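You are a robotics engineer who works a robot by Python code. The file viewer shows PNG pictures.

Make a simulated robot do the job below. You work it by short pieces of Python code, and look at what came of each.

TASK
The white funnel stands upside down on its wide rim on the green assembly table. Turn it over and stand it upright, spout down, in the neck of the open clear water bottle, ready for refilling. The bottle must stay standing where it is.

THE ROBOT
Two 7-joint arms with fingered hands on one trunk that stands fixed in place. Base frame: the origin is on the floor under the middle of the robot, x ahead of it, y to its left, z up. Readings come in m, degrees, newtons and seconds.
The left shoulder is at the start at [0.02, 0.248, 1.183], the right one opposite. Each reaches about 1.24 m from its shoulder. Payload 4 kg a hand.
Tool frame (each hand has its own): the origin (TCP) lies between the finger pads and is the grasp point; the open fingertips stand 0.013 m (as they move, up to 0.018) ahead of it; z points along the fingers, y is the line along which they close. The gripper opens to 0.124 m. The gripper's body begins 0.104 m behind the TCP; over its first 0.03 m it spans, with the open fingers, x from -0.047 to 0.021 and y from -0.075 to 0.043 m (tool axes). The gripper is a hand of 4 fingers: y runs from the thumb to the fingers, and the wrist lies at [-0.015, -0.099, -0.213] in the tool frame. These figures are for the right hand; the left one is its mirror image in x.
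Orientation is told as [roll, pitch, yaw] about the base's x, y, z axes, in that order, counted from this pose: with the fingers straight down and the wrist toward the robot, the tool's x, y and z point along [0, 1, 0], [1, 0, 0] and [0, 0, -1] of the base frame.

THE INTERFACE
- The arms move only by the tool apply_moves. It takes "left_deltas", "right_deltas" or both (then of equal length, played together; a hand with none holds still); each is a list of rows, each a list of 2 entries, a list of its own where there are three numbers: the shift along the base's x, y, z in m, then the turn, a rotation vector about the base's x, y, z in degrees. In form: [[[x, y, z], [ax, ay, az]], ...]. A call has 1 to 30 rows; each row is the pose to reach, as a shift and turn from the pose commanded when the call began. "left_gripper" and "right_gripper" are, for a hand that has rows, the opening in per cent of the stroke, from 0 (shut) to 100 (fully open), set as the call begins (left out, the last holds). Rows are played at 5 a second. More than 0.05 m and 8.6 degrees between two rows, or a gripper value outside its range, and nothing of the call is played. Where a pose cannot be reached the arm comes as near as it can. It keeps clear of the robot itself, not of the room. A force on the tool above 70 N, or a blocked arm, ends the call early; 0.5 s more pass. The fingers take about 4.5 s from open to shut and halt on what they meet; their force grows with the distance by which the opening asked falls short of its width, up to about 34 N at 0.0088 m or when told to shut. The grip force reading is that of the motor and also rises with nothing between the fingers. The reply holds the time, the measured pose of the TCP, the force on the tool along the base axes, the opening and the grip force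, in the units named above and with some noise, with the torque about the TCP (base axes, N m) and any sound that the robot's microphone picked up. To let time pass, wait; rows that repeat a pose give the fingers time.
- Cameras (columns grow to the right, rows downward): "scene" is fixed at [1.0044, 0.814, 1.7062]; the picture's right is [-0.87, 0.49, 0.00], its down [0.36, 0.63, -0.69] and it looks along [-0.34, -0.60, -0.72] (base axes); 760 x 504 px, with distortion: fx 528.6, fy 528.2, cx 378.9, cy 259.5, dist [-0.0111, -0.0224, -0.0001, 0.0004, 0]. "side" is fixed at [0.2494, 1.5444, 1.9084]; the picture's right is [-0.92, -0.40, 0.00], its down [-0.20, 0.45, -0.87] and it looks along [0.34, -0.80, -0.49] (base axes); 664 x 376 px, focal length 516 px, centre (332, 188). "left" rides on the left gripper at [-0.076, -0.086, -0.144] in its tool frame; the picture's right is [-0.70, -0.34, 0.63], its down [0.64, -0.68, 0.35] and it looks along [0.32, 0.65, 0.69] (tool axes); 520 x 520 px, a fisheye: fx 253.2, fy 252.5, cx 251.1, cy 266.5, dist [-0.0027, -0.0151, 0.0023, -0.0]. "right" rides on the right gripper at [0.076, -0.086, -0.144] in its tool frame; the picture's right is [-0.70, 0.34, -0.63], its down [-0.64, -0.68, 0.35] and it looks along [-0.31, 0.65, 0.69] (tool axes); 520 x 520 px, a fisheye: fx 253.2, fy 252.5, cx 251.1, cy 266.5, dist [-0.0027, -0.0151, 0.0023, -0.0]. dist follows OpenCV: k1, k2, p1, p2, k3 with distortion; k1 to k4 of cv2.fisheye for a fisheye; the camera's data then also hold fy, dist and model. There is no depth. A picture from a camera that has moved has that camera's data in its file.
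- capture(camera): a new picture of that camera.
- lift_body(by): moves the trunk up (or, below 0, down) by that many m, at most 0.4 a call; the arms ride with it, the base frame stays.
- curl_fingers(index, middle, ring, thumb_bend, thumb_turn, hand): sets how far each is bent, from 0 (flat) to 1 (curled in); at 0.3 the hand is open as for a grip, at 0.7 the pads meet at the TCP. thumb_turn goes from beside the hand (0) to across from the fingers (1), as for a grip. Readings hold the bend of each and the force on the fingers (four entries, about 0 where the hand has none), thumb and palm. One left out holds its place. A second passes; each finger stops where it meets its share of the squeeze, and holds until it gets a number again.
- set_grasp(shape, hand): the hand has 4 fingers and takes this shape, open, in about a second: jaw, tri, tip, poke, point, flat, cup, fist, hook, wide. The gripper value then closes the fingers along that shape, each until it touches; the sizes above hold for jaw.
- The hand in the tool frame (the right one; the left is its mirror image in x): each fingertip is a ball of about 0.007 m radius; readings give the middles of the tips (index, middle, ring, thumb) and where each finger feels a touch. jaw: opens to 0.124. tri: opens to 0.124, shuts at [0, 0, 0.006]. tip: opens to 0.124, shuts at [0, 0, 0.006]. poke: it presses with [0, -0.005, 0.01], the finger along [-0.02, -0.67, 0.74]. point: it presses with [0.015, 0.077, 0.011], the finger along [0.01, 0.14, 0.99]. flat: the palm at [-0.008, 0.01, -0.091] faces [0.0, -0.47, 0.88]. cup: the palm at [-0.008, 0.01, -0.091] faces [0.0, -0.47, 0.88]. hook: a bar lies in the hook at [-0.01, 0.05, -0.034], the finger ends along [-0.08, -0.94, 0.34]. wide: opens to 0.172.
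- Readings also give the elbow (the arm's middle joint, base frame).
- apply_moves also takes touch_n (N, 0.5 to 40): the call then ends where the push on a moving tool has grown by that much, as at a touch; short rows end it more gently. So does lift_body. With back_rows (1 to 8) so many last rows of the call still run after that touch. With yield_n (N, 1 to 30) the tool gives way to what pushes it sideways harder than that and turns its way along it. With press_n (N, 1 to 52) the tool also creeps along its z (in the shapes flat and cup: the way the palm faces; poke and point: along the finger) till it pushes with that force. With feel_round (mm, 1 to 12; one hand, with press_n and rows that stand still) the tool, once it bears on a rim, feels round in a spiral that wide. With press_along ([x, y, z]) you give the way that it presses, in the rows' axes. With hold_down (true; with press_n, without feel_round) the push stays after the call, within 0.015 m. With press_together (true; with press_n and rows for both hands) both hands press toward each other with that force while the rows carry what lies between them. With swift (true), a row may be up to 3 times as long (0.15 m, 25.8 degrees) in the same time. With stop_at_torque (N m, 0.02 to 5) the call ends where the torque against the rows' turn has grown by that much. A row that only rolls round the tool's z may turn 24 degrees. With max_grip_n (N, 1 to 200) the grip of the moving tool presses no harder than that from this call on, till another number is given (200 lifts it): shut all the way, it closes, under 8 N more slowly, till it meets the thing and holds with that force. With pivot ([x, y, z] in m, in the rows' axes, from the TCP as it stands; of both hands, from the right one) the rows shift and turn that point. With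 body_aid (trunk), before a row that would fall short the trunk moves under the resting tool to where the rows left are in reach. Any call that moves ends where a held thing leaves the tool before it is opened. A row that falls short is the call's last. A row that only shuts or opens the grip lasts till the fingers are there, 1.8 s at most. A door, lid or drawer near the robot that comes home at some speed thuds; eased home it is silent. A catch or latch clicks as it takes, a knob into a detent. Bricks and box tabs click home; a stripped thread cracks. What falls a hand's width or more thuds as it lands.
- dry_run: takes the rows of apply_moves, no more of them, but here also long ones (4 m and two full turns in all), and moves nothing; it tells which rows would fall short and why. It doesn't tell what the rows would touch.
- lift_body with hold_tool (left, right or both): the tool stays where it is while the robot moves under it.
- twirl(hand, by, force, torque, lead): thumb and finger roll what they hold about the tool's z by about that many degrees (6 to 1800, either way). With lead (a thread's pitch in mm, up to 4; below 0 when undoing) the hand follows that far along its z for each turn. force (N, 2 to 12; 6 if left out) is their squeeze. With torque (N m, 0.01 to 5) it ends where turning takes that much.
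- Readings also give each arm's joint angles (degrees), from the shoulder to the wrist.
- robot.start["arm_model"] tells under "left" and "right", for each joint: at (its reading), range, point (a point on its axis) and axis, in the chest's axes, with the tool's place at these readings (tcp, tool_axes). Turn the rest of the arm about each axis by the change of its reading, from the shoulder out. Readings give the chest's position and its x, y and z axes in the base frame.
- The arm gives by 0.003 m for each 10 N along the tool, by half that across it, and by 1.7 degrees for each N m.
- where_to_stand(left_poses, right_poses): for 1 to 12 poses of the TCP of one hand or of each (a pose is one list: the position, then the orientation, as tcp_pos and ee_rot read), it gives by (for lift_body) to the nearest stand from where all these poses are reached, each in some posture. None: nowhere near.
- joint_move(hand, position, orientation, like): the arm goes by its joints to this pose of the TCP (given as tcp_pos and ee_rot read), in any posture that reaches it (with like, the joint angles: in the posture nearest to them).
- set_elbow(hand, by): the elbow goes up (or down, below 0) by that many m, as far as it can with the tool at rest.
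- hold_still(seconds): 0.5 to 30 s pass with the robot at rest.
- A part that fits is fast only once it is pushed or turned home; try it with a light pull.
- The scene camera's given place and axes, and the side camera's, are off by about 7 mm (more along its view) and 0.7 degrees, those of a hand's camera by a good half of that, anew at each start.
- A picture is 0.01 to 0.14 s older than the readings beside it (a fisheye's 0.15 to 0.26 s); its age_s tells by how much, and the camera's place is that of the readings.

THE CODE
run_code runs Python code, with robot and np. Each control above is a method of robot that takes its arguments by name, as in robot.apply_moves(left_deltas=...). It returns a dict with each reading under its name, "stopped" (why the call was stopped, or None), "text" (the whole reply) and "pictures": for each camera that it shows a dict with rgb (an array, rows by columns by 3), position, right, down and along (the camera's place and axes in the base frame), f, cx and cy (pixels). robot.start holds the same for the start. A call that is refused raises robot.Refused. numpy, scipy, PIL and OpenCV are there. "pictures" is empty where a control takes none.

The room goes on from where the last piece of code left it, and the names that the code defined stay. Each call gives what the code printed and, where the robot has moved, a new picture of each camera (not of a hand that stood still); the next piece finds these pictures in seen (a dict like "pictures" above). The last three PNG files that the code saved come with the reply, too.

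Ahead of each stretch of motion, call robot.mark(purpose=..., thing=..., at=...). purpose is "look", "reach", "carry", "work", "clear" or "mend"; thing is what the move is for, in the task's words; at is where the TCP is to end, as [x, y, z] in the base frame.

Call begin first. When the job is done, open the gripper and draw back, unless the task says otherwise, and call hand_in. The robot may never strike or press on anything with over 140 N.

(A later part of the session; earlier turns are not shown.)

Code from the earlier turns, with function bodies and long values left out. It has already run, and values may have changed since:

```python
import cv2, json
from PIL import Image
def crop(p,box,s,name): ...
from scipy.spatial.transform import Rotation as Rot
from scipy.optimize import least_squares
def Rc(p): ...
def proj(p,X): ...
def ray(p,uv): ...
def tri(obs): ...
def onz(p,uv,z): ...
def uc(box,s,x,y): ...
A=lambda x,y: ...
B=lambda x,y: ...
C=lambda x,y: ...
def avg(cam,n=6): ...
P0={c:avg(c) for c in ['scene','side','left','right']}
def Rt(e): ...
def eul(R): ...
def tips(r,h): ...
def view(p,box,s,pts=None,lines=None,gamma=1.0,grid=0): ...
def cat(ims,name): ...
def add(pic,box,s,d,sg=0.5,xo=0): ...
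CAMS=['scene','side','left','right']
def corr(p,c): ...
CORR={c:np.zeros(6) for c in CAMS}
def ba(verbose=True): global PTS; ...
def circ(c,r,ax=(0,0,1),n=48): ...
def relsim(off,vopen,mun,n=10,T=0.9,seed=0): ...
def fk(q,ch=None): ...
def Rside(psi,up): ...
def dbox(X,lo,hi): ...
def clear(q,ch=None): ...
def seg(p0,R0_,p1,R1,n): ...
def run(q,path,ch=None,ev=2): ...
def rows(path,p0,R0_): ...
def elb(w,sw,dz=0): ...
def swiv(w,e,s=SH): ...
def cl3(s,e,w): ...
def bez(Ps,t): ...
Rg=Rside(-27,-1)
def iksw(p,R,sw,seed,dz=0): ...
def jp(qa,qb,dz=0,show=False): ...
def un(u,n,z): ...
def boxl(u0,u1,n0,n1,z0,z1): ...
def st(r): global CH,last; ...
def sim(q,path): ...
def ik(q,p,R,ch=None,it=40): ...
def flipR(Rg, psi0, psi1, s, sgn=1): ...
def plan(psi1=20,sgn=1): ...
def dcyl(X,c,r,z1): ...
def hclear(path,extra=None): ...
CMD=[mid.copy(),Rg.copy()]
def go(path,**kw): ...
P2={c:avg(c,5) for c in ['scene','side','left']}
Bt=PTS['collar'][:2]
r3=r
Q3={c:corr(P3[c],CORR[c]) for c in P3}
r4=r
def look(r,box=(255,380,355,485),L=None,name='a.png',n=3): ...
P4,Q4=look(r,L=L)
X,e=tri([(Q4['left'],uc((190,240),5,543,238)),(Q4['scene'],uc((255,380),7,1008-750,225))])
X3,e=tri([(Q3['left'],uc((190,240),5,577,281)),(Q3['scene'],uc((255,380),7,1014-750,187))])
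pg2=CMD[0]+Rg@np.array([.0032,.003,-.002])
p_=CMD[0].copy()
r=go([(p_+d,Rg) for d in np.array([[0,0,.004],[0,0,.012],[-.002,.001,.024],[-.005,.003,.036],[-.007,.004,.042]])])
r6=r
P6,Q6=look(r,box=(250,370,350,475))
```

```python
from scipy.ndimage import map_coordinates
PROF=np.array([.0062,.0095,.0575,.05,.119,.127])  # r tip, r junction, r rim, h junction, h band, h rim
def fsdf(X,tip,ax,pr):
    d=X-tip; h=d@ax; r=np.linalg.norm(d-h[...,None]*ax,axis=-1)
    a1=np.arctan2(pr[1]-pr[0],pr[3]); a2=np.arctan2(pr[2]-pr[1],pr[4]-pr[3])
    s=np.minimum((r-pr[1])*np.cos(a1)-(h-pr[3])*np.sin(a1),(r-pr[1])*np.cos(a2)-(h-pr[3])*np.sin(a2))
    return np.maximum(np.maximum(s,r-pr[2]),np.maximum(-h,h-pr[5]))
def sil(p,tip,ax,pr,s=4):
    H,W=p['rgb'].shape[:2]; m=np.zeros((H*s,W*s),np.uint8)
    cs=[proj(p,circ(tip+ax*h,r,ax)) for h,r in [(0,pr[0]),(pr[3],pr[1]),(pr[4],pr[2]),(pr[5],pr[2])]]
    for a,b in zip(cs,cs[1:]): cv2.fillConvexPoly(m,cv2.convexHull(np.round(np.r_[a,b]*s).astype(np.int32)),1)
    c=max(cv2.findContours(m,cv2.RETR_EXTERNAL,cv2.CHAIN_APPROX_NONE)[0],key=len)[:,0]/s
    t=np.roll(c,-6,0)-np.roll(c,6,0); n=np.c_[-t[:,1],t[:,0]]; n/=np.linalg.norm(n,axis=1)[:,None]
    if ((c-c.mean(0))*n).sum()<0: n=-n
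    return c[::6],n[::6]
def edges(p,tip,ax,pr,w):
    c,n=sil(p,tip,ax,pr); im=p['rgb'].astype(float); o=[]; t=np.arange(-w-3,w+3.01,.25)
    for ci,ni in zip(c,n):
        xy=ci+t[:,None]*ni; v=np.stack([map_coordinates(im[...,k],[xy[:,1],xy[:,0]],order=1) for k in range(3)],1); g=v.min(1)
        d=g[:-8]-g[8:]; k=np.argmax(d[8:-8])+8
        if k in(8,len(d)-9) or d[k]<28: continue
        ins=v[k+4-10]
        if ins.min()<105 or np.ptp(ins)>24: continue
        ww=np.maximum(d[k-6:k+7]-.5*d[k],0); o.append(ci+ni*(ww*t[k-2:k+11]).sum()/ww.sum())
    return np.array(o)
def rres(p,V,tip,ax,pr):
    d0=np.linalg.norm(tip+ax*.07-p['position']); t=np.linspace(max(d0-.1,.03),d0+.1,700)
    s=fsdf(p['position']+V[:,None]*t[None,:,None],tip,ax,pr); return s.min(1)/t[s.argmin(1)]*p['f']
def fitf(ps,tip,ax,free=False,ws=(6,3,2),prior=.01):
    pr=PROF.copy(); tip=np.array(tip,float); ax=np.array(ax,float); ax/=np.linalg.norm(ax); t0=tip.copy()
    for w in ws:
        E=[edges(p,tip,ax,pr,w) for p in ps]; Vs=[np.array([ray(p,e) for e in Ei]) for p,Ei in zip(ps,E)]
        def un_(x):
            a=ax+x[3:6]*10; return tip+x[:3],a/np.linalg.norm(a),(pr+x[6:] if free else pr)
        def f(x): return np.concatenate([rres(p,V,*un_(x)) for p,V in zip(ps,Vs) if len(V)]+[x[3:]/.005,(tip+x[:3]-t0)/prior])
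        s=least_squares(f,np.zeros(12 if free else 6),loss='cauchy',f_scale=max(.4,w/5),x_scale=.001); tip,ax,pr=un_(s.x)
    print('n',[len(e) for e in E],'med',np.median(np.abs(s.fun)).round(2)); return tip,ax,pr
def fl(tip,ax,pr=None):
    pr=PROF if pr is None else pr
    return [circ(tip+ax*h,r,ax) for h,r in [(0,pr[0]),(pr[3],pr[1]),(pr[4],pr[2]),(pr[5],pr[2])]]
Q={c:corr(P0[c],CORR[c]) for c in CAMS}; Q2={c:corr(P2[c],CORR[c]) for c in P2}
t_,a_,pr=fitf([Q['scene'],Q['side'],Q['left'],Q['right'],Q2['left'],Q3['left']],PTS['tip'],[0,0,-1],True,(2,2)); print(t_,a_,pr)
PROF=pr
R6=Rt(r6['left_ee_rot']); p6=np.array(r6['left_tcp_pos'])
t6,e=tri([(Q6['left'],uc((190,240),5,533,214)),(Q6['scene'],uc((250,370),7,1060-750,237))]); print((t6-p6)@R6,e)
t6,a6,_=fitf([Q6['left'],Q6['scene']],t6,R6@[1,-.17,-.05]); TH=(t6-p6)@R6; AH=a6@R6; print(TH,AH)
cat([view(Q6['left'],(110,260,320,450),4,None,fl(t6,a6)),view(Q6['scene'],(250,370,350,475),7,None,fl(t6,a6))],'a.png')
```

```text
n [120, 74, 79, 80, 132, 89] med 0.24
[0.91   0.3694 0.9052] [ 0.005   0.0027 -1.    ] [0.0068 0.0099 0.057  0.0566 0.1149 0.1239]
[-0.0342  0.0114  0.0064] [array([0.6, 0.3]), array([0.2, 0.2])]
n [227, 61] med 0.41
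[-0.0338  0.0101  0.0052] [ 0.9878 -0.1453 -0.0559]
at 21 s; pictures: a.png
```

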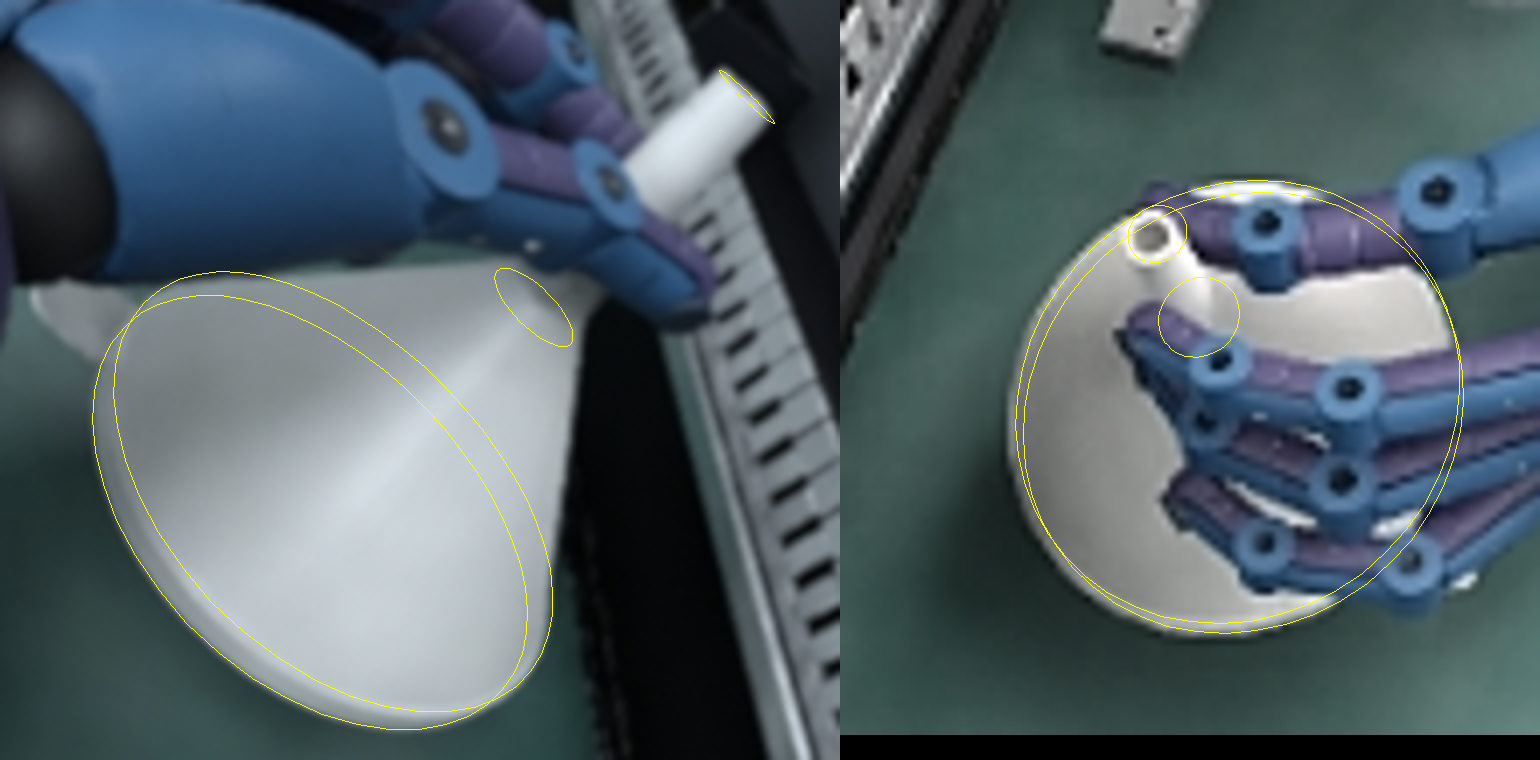

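```python
r=robot.hold_still(seconds=1.2); st(r); r7=r
P7={c:avg(c,3) for c in ['scene','left']}; Q7={c:corr(P7[c],CORR[c]) for c in P7}
R7=Rt(r['left_ee_rot']); p7=np.array(r['left_tcp_pos'])
t7,a7,_=fitf([Q7['left'],Q7['scene']],p7+R7@TH,R7@AH); print((t7-p7)@R7,a7@R7)
d=np.abs(P7['left']['rgb'].astype(int)-P6['left']['rgb'])*4
Image.fromarray(d.clip(0,255).astype(np.uint8)).crop((110,230,320,450)).resize((630,660)).save('a.png')
```

```text
stopped None
  t 22.0
  left_tcp_pos [0.8994, 0.3794, 0.9095]
  left_ee_rot [-89.9, 0.0, 62.7]
  left_contact_force [0.1, 0.2, -0.8]
  left_mean force [0.02, 0.03, -0.24]
  left_wrist_torque [-0.04, 0.01, 0.0]
  left_gripper_width 0.0139
  left_grasp_force 7.6
  left_shape fingers
  left_bend [0.6, 0.61, 0.45, 0.7, 0.99]
  left_finger forces [3.7, 3.5, 0.1, 0.0, 7.2, 0.1]
  left_fingertips [[-0.0071, 0.0216, 0.0082], [0.0101, 0.0187, 0.0071], [0.0244, 0.046, -0.0003], [-0.0059, -0.0086, 0.0063]]
  left_touch [[-0.0077, 0.0164, 0.0058], [0.0106, 0.0142, 0.0044], None, [-0.0051, -0.0015, 0.0018]]
  left_joint angles [76.3, 48.2, -118.4, 86.1, 146.0, 62.3, 45.3]
  left_elbow [0.3664, 0.6159, 1.2058]
  chest position [-0.0229, 0.0015, 1.3086]
  swivel 115 clear [0.135 0.295 0.129] fk err [-0.0033 -0.0031  0.0062]
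n [219, 65] med 0.4
[-0.0338  0.0101  0.0052] [ 0.9877 -0.1458 -0.0568]
at 22 s; pictures: scene, side, a.png
```

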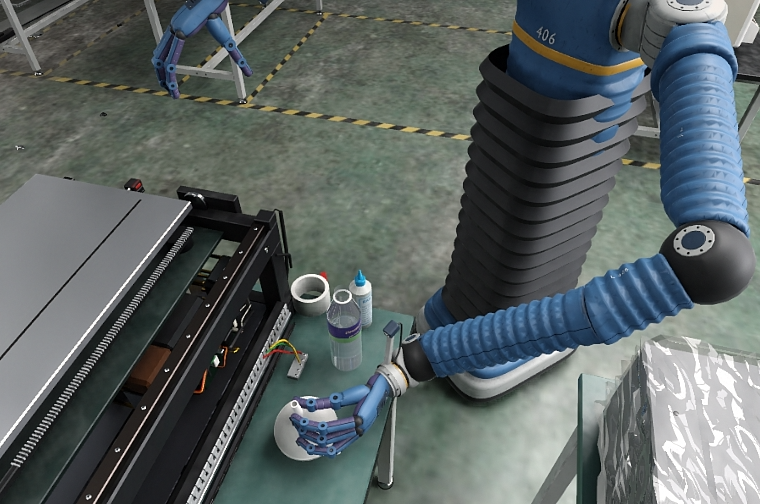

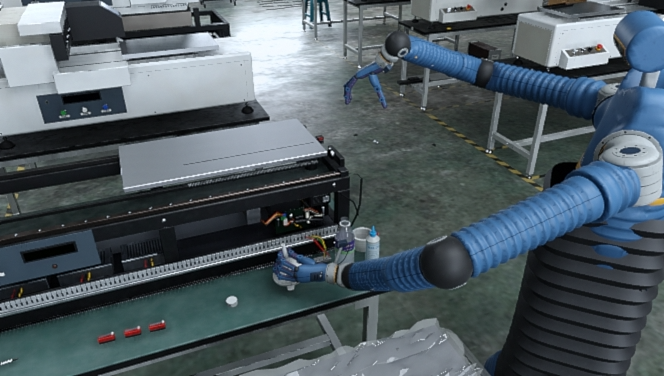

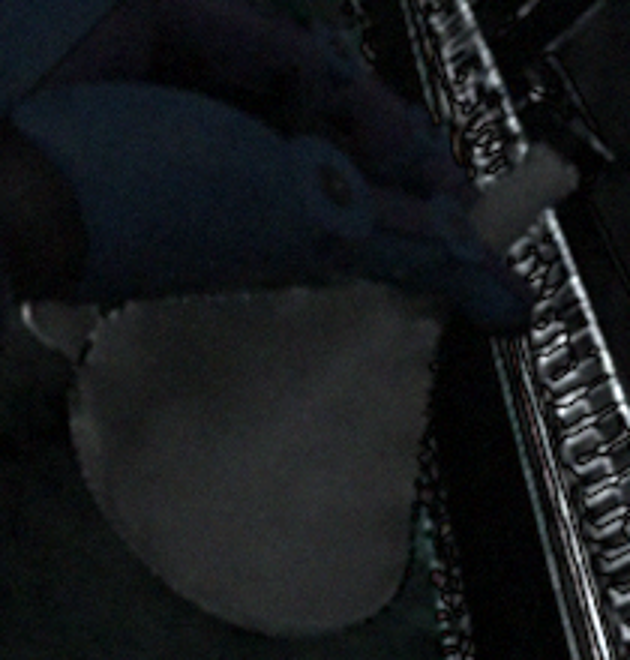

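```python
def align(R,a):
    v=R@a; k=np.cross(v,[0,0,1]); return Rot.from_rotvec(k/np.linalg.norm(k)*np.arccos(v[2])).as_matrix()
rc=TH+AH*.12
FX=np.r_[np.c_[circ(rc,.06,AH,12),np.full(13,.005)],[[*TH,.007]],[[*(rc+[0,.047,-.065]),.012]]]
def flip(psi1,c1,c2,N=30):
    Re=flipR(Rg,-27,psi1,1); Cv=Rot.from_matrix(align(Re,AH)).as_rotvec(); Rf=Rot.from_rotvec(Cv).as_matrix()@Re
    pe=np.array([*Bt,1.022])-Rf@TH
    w=np.ones(N); w[:4]=[.1,.3,.6,.85]; w[-5:]=[.85,.6,.35,.12,0]; s=np.cumsum(w)/w.sum()
    w=np.ones(N); w[:2]=[.4,.8]; w[-4:]=[.85,.65,.45,.2]; t=np.cumsum(w)/w.sum()
    return [(bez([CMD[0],c1,c2,pe+[0,0,.05],pe],t[k]),Rot.from_rotvec(Cv*s[k]).as_matrix()@flipR(Rg,-27,psi1,s[k])) for k in range(N)]
qc=np.array(r['left_joint angles'])
for psi1 in (5,15,25):
    pth=flip(psi1,[.885,.40,1.06],[.80,.38,1.09])
    mx=max(np.degrees(Rot.from_matrix(b[1]@a[1].T).magnitude()) for a,b in zip(pth,pth[1:]))
    dn=[(pth[-1][0]-[0,0,z],pth[-1][1]) for z in (.02,.04,.06)]
    qa,m,em,s=sim(qc,pth); print(psi1,round(mx,1),qa.round(0),m,em,s,hclear(pth[:-6],FX),hclear(pth,FX),hclear(dn),sim(qa,dn)[1:])
pth=flip(15,[.885,.40,1.06],[.80,.38,1.09])
for p,R in pth[2::3]: print(p.round(3),(R@AH).round(2))
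print(robot.dry_run(left_deltas=rows(pth,*CMD))['text'])
```

```text
5 7.8 [ 111.   53. -145.  120.  133.   42. -132.] [0.137 0.296 0.132] 0.0001 124 [0.04  0.12  0.059 0.038] [0.015 0.081 0.059 0.038] [0.03  0.024 0.079 0.15 ] (array([0.223, 0.366, 0.279]), np.float64(0.0), 126)
15 7.7 [ 111.   49. -145.  122.  147.   53. -139.] [0.137 0.296 0.132] 0.0001 125 [0.04  0.121 0.059 0.038] [0.015 0.084 0.059 0.038] [0.03  0.025 0.072 0.146] (array([0.248, 0.383, 0.272]), np.float64(0.0), 127)
25 7.6 [ 111.   43. -145.  122.  159.   65. -142.] [0.137 0.296 0.132] 0.002 127 [0.04  0.107 0.059 0.038] [0.015 0.085 0.059 0.038] [0.03  0.025 0.066 0.142] (array([0.28 , 0.407, 0.265]), np.float64(0.0001), 128)
[0.893 0.384 0.953] [-0.14  0.03 -0.99]
[0.876 0.385 1.   ] [-0.18  0.4  -0.9 ]
[0.855 0.378 1.035] [-0.16  0.72 -0.67]
[0.831 0.364 1.06 ] [-0.1   0.93 -0.34]
[0.807 0.343 1.076] [-0.02  1.    0.04]
[0.786 0.319 1.084] [0.06 0.91 0.42]
[0.768 0.294 1.085] [0.1  0.68 0.73]
[0.755 0.273 1.079] [0.08 0.35 0.93]
[0.749 0.261 1.066] [0.02 0.06 1.  ]
[0.749 0.259 1.057] [ 0. -0.  1.]
left hand would fall short: row 27, 28, 29, 30 (row 27: joint 5 at its end (1 is at the shoulder); short by 0.001 m and 129.0 degrees; another posture of the arm reaches the last pose; with body_aid the robot looks for a place from which the rows are in reach)
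left fingertips at the last pose, as now bent (base frame): [[0.761, 0.242, 1.047], [0.761, 0.241, 1.064], [0.763, 0.212, 1.075], [0.753, 0.269, 1.052]]
at 22 s; pictures: scene, side
```

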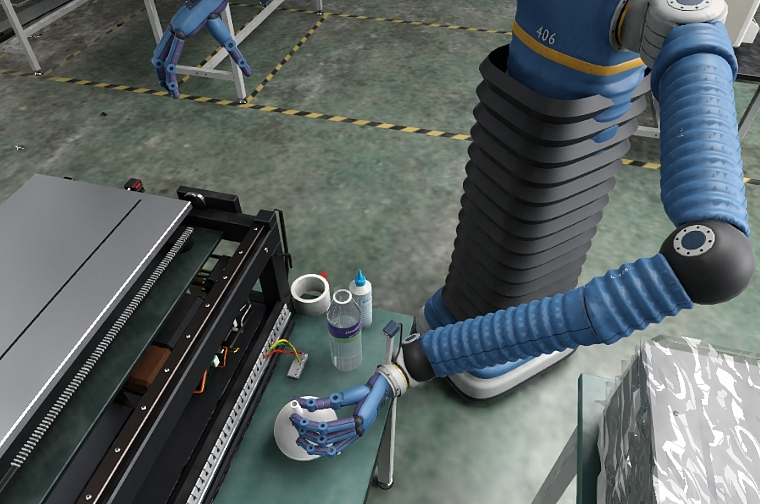

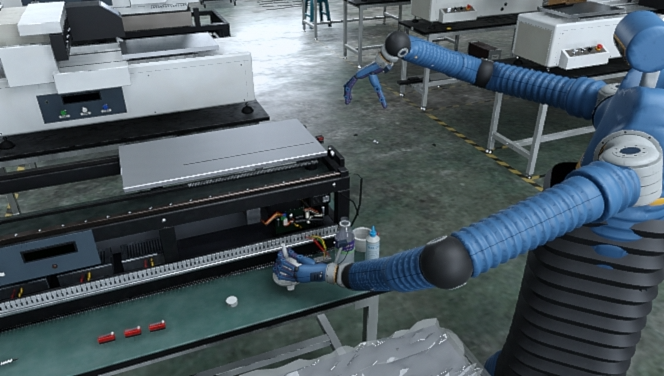

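```python
print(np.round([x[1] for x in rows(pth,*CMD)[23:]]))
def rows(path,p0,R0_):
    o=[]; prev=np.zeros(3)
    for p,R in path:
        v=np.degrees(Rot.from_matrix(R@R0_.T).as_rotvec()); n=np.linalg.norm(v)
        if n>1 and np.linalg.norm(v*(1-360/n)-prev)<np.linalg.norm(v-prev): v=v*(1-360/n)
        prev=v; o.append([(p-p0).tolist(),v.tolist()])
    return o
pth=flip(12,[.885,.40,1.06],[.80,.38,1.09])
print(np.round([x[1] for x in rows(pth,*CMD)[23:]]))
print(robot.dry_run(left_deltas=rows(pth,*CMD))['text'])
```

```text
[[ 165.  -10.  -15.]
 [ 172.  -13.  -13.]
 [ 178.  -16.  -12.]
 [-176.   17.   10.]
 [-173.   18.    9.]
 [-172.   18.    9.]
 [-172.   18.    9.]]
[[164. -14. -15.]
 [172. -17. -14.]
 [178. -20. -12.]
 [182. -23. -11.]
 [184. -24. -10.]
 [185. -24. -10.]
 [185. -24. -10.]]
every row is in reach
left fingertips at the last pose, as now bent (base frame): [[0.76, 0.241, 1.047], [0.76, 0.241, 1.064], [0.76, 0.211, 1.075], [0.754, 0.269, 1.052]]
at 22 s; pictures: scene, side
```

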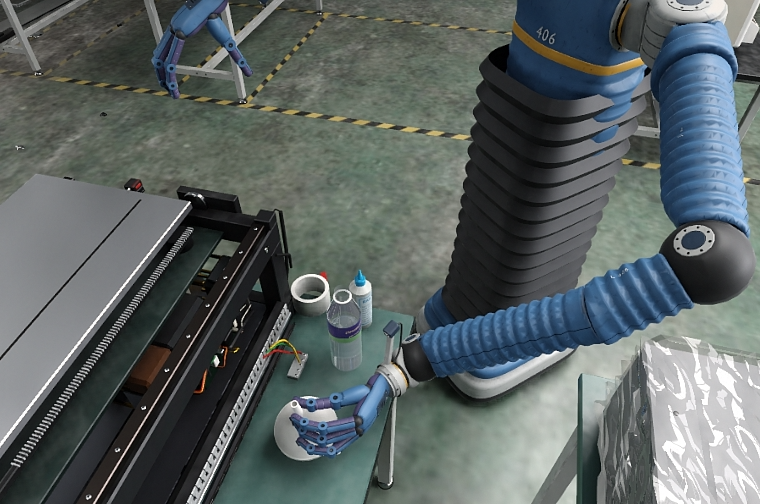

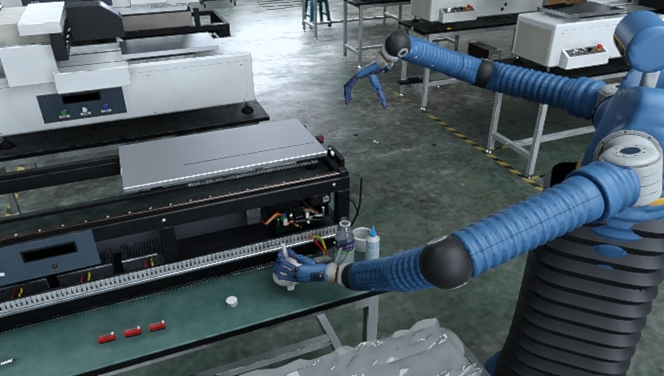

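```python
robot.mark(purpose='carry',thing='white funnel',at=(pth[-1][0]-[0,0,.04]).tolist())
r=go(pth); r8=r; print(CMD[0],eul(CMD[1]))
P8={c:avg(c,5) for c in ['scene','left','side']}; Q8={c:corr(P8[c],CORR[c]) for c in P8}
R8=Rt(r['left_ee_rot']); p8=np.array(r['left_tcp_pos'])
t8,a8,_=fitf([Q8['left'],Q8['scene'],Q8['side']],p8+R8@TH,R8@AH); print(t8,a8,(t8-p8)@R8,a8@R8)
BL=lambda:[circ([*Bt,z],r_) for z,r_ in [(0.9833,.0175),(.999,.0135)]]
L=fl(t8,a8)+BL()
view(Q8['left'],(110,190,420,450),4,None,L).save('a.png')
cat([view(Q8['scene'],(290,200,400,320),7,None,L),view(Q8['side'],(310,170,380,250),10,None,L)],'b.png')
view(Q8['left'],(265,215,385,335),8,gamma=.7).save('c.png')
```

```text
stopped None
  t 28.2
  left_tcp_pos [0.7482, 0.2578, 1.0589]
  left_ee_rot [86.6, 8.1, -78.1]
  left_contact_force [-0.3, -0.4, -0.7]
  left_wrist_torque [-0.01, 0.0, 0.01]
  left_gripper_width 0.0139
  left_grasp_force 7.0
  left_shape fingers
  left_bend [0.6, 0.62, 0.45, 0.7, 0.98]
  left_finger forces [3.7, 3.4, 0.0, 0.0, 7.3, 0.0]
  left_fingertips [[-0.0071, 0.0216, 0.0082], [0.0097, 0.0183, 0.0068], [0.0244, 0.046, -0.0003], [-0.0059, -0.0086, 0.0063]]
  left_touch [[-0.0079, 0.0159, 0.006], [0.0107, 0.0133, 0.0046], None, [-0.0053, -0.0005, 0.0013]]
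  left_joint angles [102.9, 56.2, -132.7, 122.1, 146.4, 45.5, -148.2]
  left_elbow [0.3198, 0.6658, 1.3566]
  left joints allow a turn about the tool's z of [20.0, -270.0]
  chest position [-0.0235, 0.0013, 1.3088]
  swivel 115 clear [0.247 0.421 0.337] fk err [-0.0049 -0.0025  0.0044]
[0.7489 0.2592 1.0571] [ 86.7583   8.3552 -78.2368]
n [183, 123, 69] med 0.19
[0.7542 0.2515 1.023 ] [-0.0112  0.0363  0.9993] [-0.0342  0.0124  0.0066] [ 0.982  -0.1782 -0.0618]
at 28 s; pictures: scene, left, side, a.png, b.png, c.png
```

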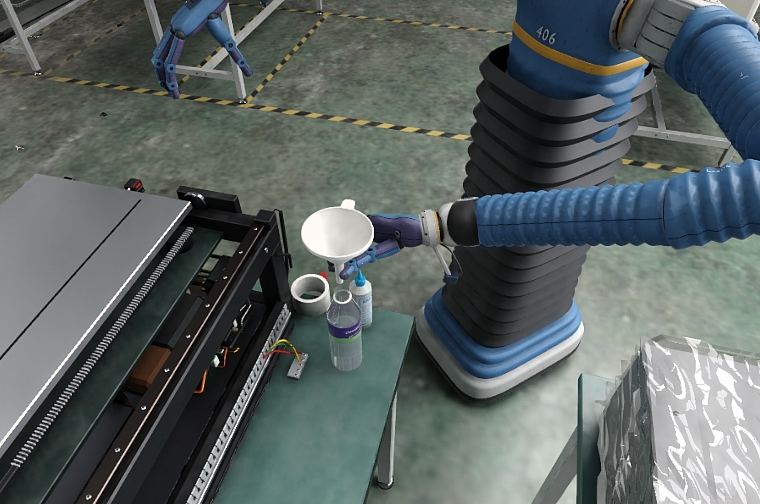

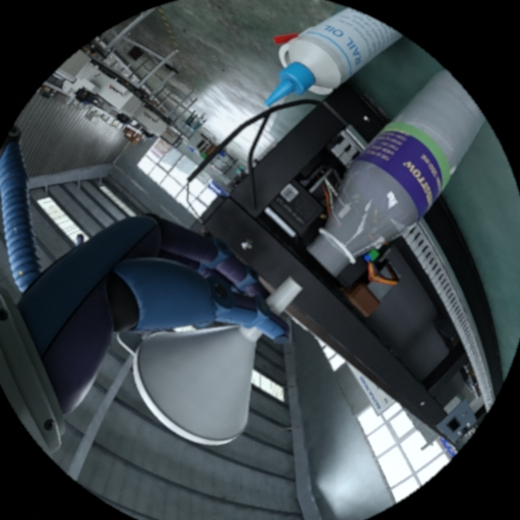

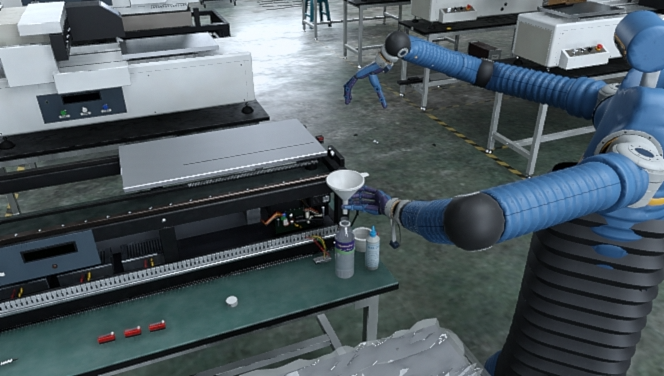

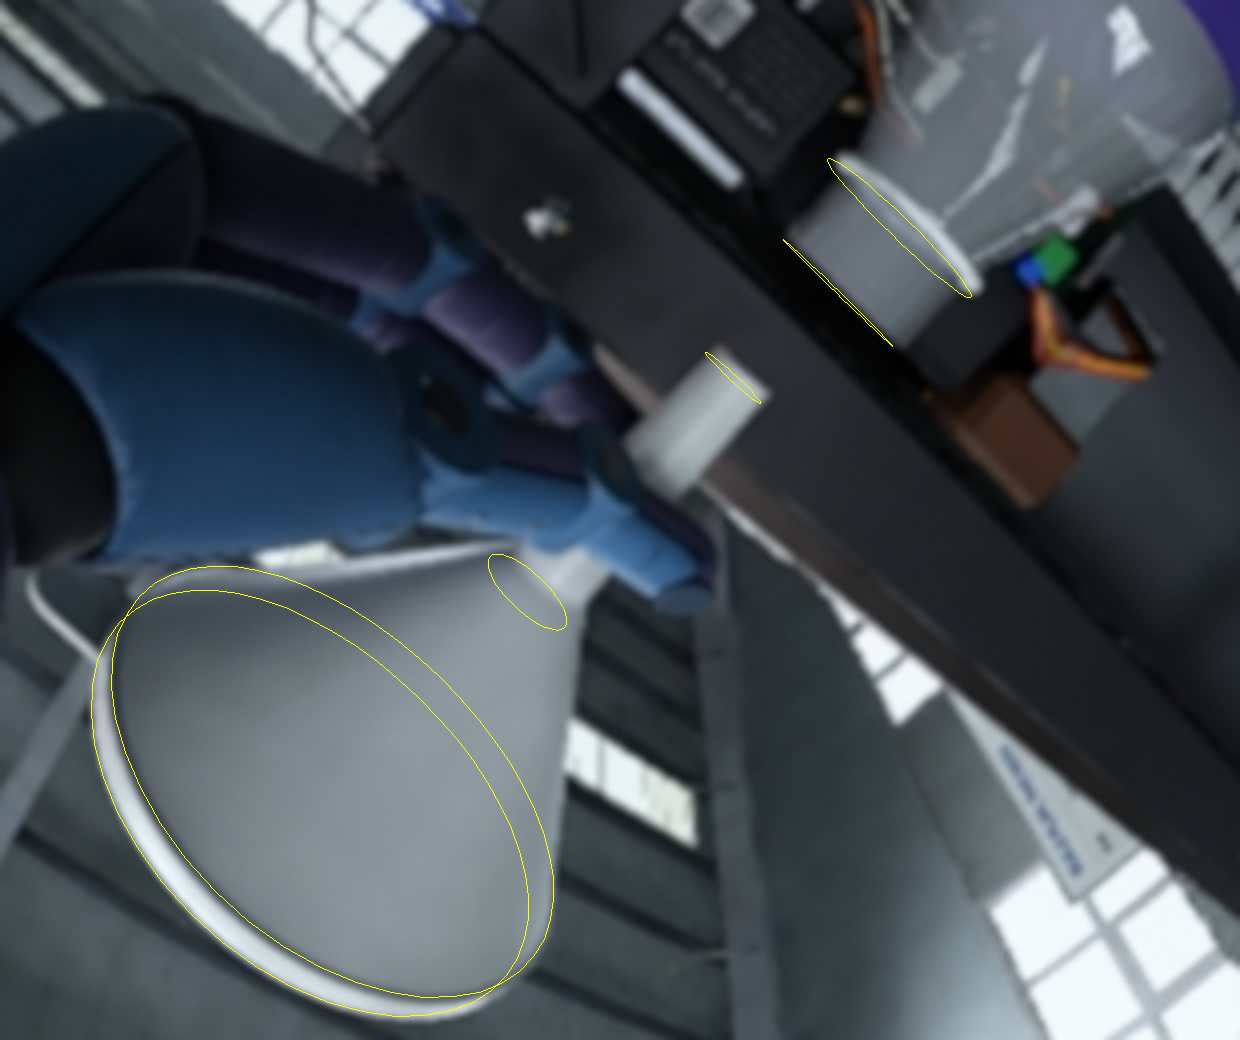

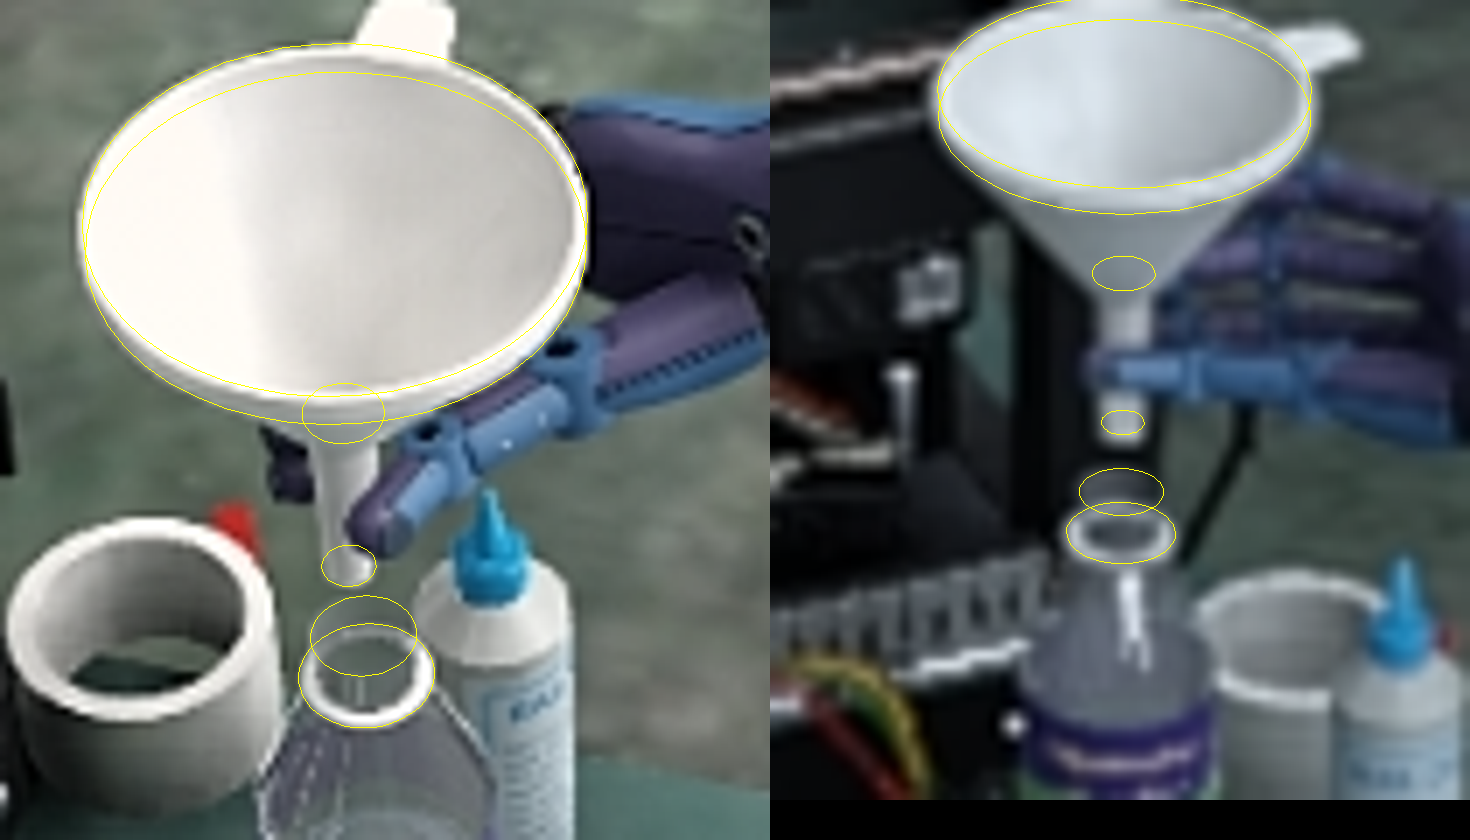

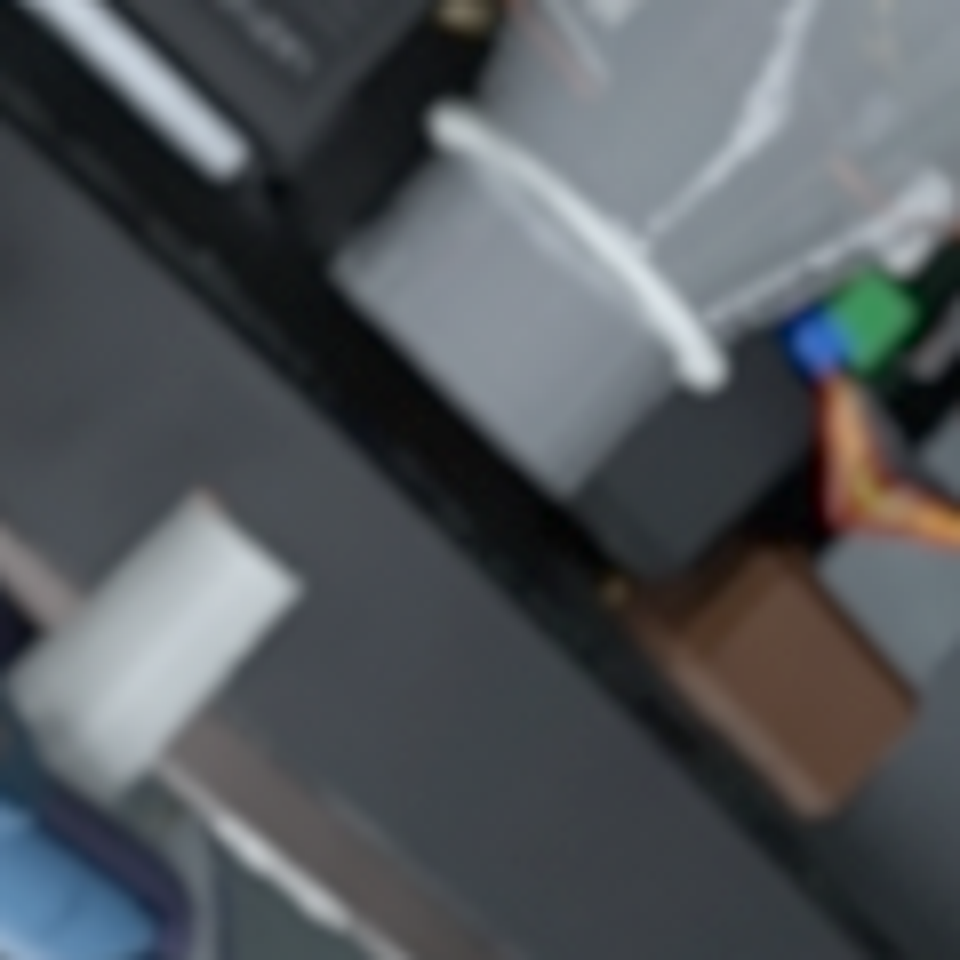

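```python
lf=lambda x,y:(Q8['left'],uc((265,215),8,x,y)); sc=lambda x,y:(Q8['scene'],uc((290,200),7,x,y))
tp,e1=tri([lf(252,540),sc(347,567)]); co,e2=tri([lf(578,247),sc(366,676)]); print(tp,e1,co,e2)
v=ray(*lf(448,385)); o=Q8['left']['position']; k=(co[:2]-o[:2])@v[:2]/(v[:2]@v[:2]); lip=o+k*v; print('lip',lip)
ang=lambda a,b:np.arccos(ray(*lf(*a))@ray(*lf(*b))); print('neck od',k*ang((331,268),(565,500)),'tip od',np.linalg.norm(tp-o)*ang((198,490),(305,588)))
import inspect
def relsim2(vf,vt,mun,n=8,T=2.2,seed=0,Ln=.018,rn=.0115):
    rg=np.random.default_rng(seed)
    vf,vt,mun=[np.repeat(np.array(a,float),n) for a in (vf,vt,mun)]; N=len(vf)
    zz=np.linspace(-.057,.068,400); rr=np.interp(zz,[-.057,0,.058,.068],[.0065,.0095,.057,.057])
    w=rr*np.hypot(np.gradient(rr),np.gradient(zz)); w/=w.sum(); m=.035; zc=(w*zz).sum()
    I=m*np.array([(w*(rr**2/2+(zz-zc)**2)).sum()]*2+[(w*rr**2).sum()])
    a=rg.uniform(0,6.28,N); com=np.c_[.0015*np.cos(a),.0015*np.sin(a),np.full(N,zc)]
    a1,a2=np.radians(3.),np.radians(39)
    zf=np.tile([-.031,-.014,-.0245],(N,1)); rf=.0095+zf*np.tan(a1)+.007; zj=np.full(N,.039); sg=np.array([1,1,-1.])
    t=np.linspace(0,2*np.pi,12,endpoint=False); ring=np.r_[np.c_[rn*np.cos(t),rn*np.sin(t),0*t],np.c_[rn*np.cos(t),rn*np.sin(t),0*t-Ln]]
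    C=np.zeros((N,27,3)); C[:,3:]=ring; C[:,:3,1]=rf*sg; C[:,:3,2]=zf+zj[:,None]; C[:,:3,0]=rg.normal(.003,.001,(N,1))
    V=np.zeros_like(C); V[:,:3,1]=np.c_[vf,vf,-vt]
    rad=np.r_[[.007]*3,[0]*24]; mu=np.c_[np.ones((N,3)),np.repeat(mun[:,None],24,1)]
    x=com+np.c_[0*zj,0*zj,zj]; R=np.tile(np.eye(3),(N,1,1)); v=np.zeros((N,3)); om=np.zeros((N,3)); dt=2e-4
    for k in range(int(T/dt)):
        C+=V*dt; d=C-x[:,None]; db=d@R; b=db+com[:,None]; r=np.hypot(b[...,0],b[...,1])
        s1=(r-.0095)*np.cos(a1)-b[...,2]*np.sin(a1); s2=(r-.0095)*np.cos(a2)-b[...,2]*np.sin(a2)
        pen=rad-np.minimum(s1,s2); i,j=np.nonzero((pen>0)&(b[...,2]>-.057))
        Fb=np.zeros((N,3)); Tb=np.zeros((N,3))
        if len(i):
            an=np.where(s1[i,j]<s2[i,j],a1,a2); nb=np.c_[b[i,j,:2]/r[i,j,None]*np.cos(an)[:,None],-np.sin(an)]
            vr=np.einsum('ni,nij->nj',v[i]-V[i,j],R[i])+np.cross(om[i],db[i,j]); vn=(vr*nb).sum(1)
            fn=np.maximum(6000*pen[i,j]+6*vn,0); vt_=vr-vn[:,None]*nb; sp=np.linalg.norm(vt_,axis=1)+1e-9
            f=-fn[:,None]*nb-vt_/sp[:,None]*np.minimum(mu[i,j]*fn,30*sp)[:,None]
            np.add.at(Fb,i,f); np.add.at(Tb,i,np.cross(db[i,j],f))
        v+=dt*(np.einsum('nij,nj->ni',R,Fb)/m+[0,0,-9.81]); om+=dt*Tb/I; x+=dt*v; R=R@Rot.from_rotvec(om*dt).as_matrix()
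    return np.degrees(np.arccos(R[:,2,2])).reshape(-1,n),((x-np.einsum('nij,nj->ni',R,com))[:,2]*1000).reshape(-1,n)
cs=[(a,b,c) for a,b in [(.014,.014),(.02,.06),(.06,.06),(.1,.03),(.1,.1)] for c in (.3,.6,.9)]
ti,j=relsim2(*zip(*cs),n=6)
for c,a,b in zip(cs,ti,j): print(c,a.round(0),b.round(0))
```

```text
[0.7546 0.2512 1.021 ] [array([-1.3, -0.1]), array([0.1, 0.5])] [0.7532 0.255  0.9819] [array([-1.1, -0.1]), array([0.1, 0.4])]
lip [0.7534 0.2556 0.9982]
neck od 0.02910004469810914 tip od 0.013372658962154485
(0.014, 0.014, 0.3) [6. 5. 6. 6. 6. 6.] [-2. -2. -2. -2. -2. -2.]
(0.014, 0.014, 0.6) [6. 6. 6. 6. 6. 6.] [-2. -2. -2. -2. -2. -2.]
(0.014, 0.014, 0.9) [ 5.  6. 16.  5.  6. 17.] [-2. -2.  6. -2. -2.  7.]
(0.02, 0.06, 0.3) [5. 6. 6. 5. 6. 6.] [-2. -2. -2. -2. -2. -2.]
(0.02, 0.06, 0.6) [6. 6. 6. 6. 6. 6.] [-2. -2. -2. -2. -2. -2.]
(0.02, 0.06, 0.9) [ 6.  5.  5.  6. 15.  3.] [-2. -2. -2. -2.  2. -2.]
(0.06, 0.06, 0.3) [5. 6. 6. 4. 2. 5.] [-2. -2. -2. -2. -2. -2.]
(0.06, 0.06, 0.6) [6. 4. 4. 6. 2. 6.] [-2. -2. -2. -2. -2. -2.]
(0.06, 0.06, 0.9) [2. 3. 2. 1. 6. 4.] [-2. -2. -2. -2. -2. -2.]
(0.1, 0.03, 0.3) [6. 6. 6. 5. 6. 6.] [-2. -2. -2. -2. -2. -2.]
(0.1, 0.03, 0.6) [5. 6. 6. 6. 6. 3.] [-2. -2. -2. -2. -2. -2.]
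(0.1, 0.03, 0.9) [6. 4. 6. 6. 4. 2.] [-2. -2. -2. -2. -2. -2.]
(0.1, 0.1, 0.3) [5. 6. 5. 3. 4. 6.] [-2. -2. -2. -2. -2. -2.]
(0.1, 0.1, 0.6) [6. 3. 4. 5. 5. 3.] [-2. -2. -2. -2. -2. -2.]
(0.1, 0.1, 0.9) [4. 6. 6. 6. 6. 6.] [-2. -2. -2. -2. -2. -2.]
at 28 s; pictures: none, as the robot has not moved
```

```python
Bt=np.array([.7533,.2553]); LIP=.9982
TH=(tp-p8)@R8; AH=a8@R8
Cv=Rot.from_matrix(align(R8,AH)).as_rotvec(); off=(CMD[0]-p8)*np.array([.7,.4,1])
pth=[]
for s,z in [(.4,.020),(.8,.015),(1,.010),(1,.005),(1,0),(1,-.005),(1,-.010),(1,-.0145),(1,-.0175)]:
    D=Rot.from_rotvec(Cv*s).as_matrix(); t=np.r_[tp[:2]+(Bt-tp[:2])*s,LIP+z]
    pth.append((t-D@R8@TH+off,D@CMD[1]))
robot.mark(purpose='carry',thing='white funnel',at=pth[-1][0].tolist())
r=go(pth,touch_n=3); r9=r
def check(r,t0,a0,n=4):
    Pn={c:avg(c,n) for c in ['scene','left','side']}; Qn={c:corr(Pn[c],CORR[c]) for c in Pn}
    t,a,_=fitf([Qn['left'],Qn['scene'],Qn['side']],t0,a0,ws=(8,5,3,2)); print('tip',t,'axis',a,'tilt',np.degrees(np.arccos(a[2])))
    L=fl(t,a)+BL()
    view(Qn['left'],(110,190,420,450),4,None,None,gamma=.75).save('a.png')
    cat([view(Qn['scene'],(290,215,400,335),7,None,L),view(Qn['side'],(310,180,380,260),10,None,L)],'b.png')
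    return Qn,t,a
R9=Rt(r['left_ee_rot']); p9=np.array(r['left_tcp_pos']); print(p9+R9@TH)
Q9,t9,a9=check(r,p9+R9@TH,R9@AH)
```

```text
stopped None
  t 30.4
  left_tcp_pos [0.7485, 0.2613, 1.0181]
  left_ee_rot [86.6, 10.3, -78.1]
  left_contact_force [-0.5, 0.9, -0.6]
  left_wrist_torque [0.03, 0.01, 0.01]
  left_gripper_width 0.0139
  left_grasp_force 7.9
  left_shape fingers
  left_bend [0.6, 0.62, 0.45, 0.7, 0.98]
  left_finger forces [4.1, 3.5, 0.0, 0.1, 7.4, 0.1]
  left_fingertips [[-0.0071, 0.0216, 0.0082], [0.0097, 0.0183, 0.0068], [0.0244, 0.046, -0.0003], [-0.0059, -0.0086, 0.0063]]
  left_touch [[-0.0083, 0.0169, 0.0058], [0.0099, 0.0126, 0.0044], None, [-0.0046, -0.0012, 0.0024]]
  left_joint angles [99.5, 54.9, -133.4, 120.0, 143.7, 46.7, -148.2]
  left_elbow [0.3289, 0.657, 1.3394]
  left joints allow a turn about the tool's z of [20.0, -270.0]
  chest position [-0.0235, 0.0013, 1.3088]
  swivel 116 clear [0.226 0.392 0.302] fk err [-0.0053 -0.0025  0.005 ]
[0.7546 0.2561 0.98  ]
n [184, 121, 61] med 0.24
tip [0.7546 0.2577 0.9827] axis [-0.0188 -0.0188  0.9996] tilt 1.521671658484475
at 30 s; pictures: scene, left, side, a.png, b.png
```

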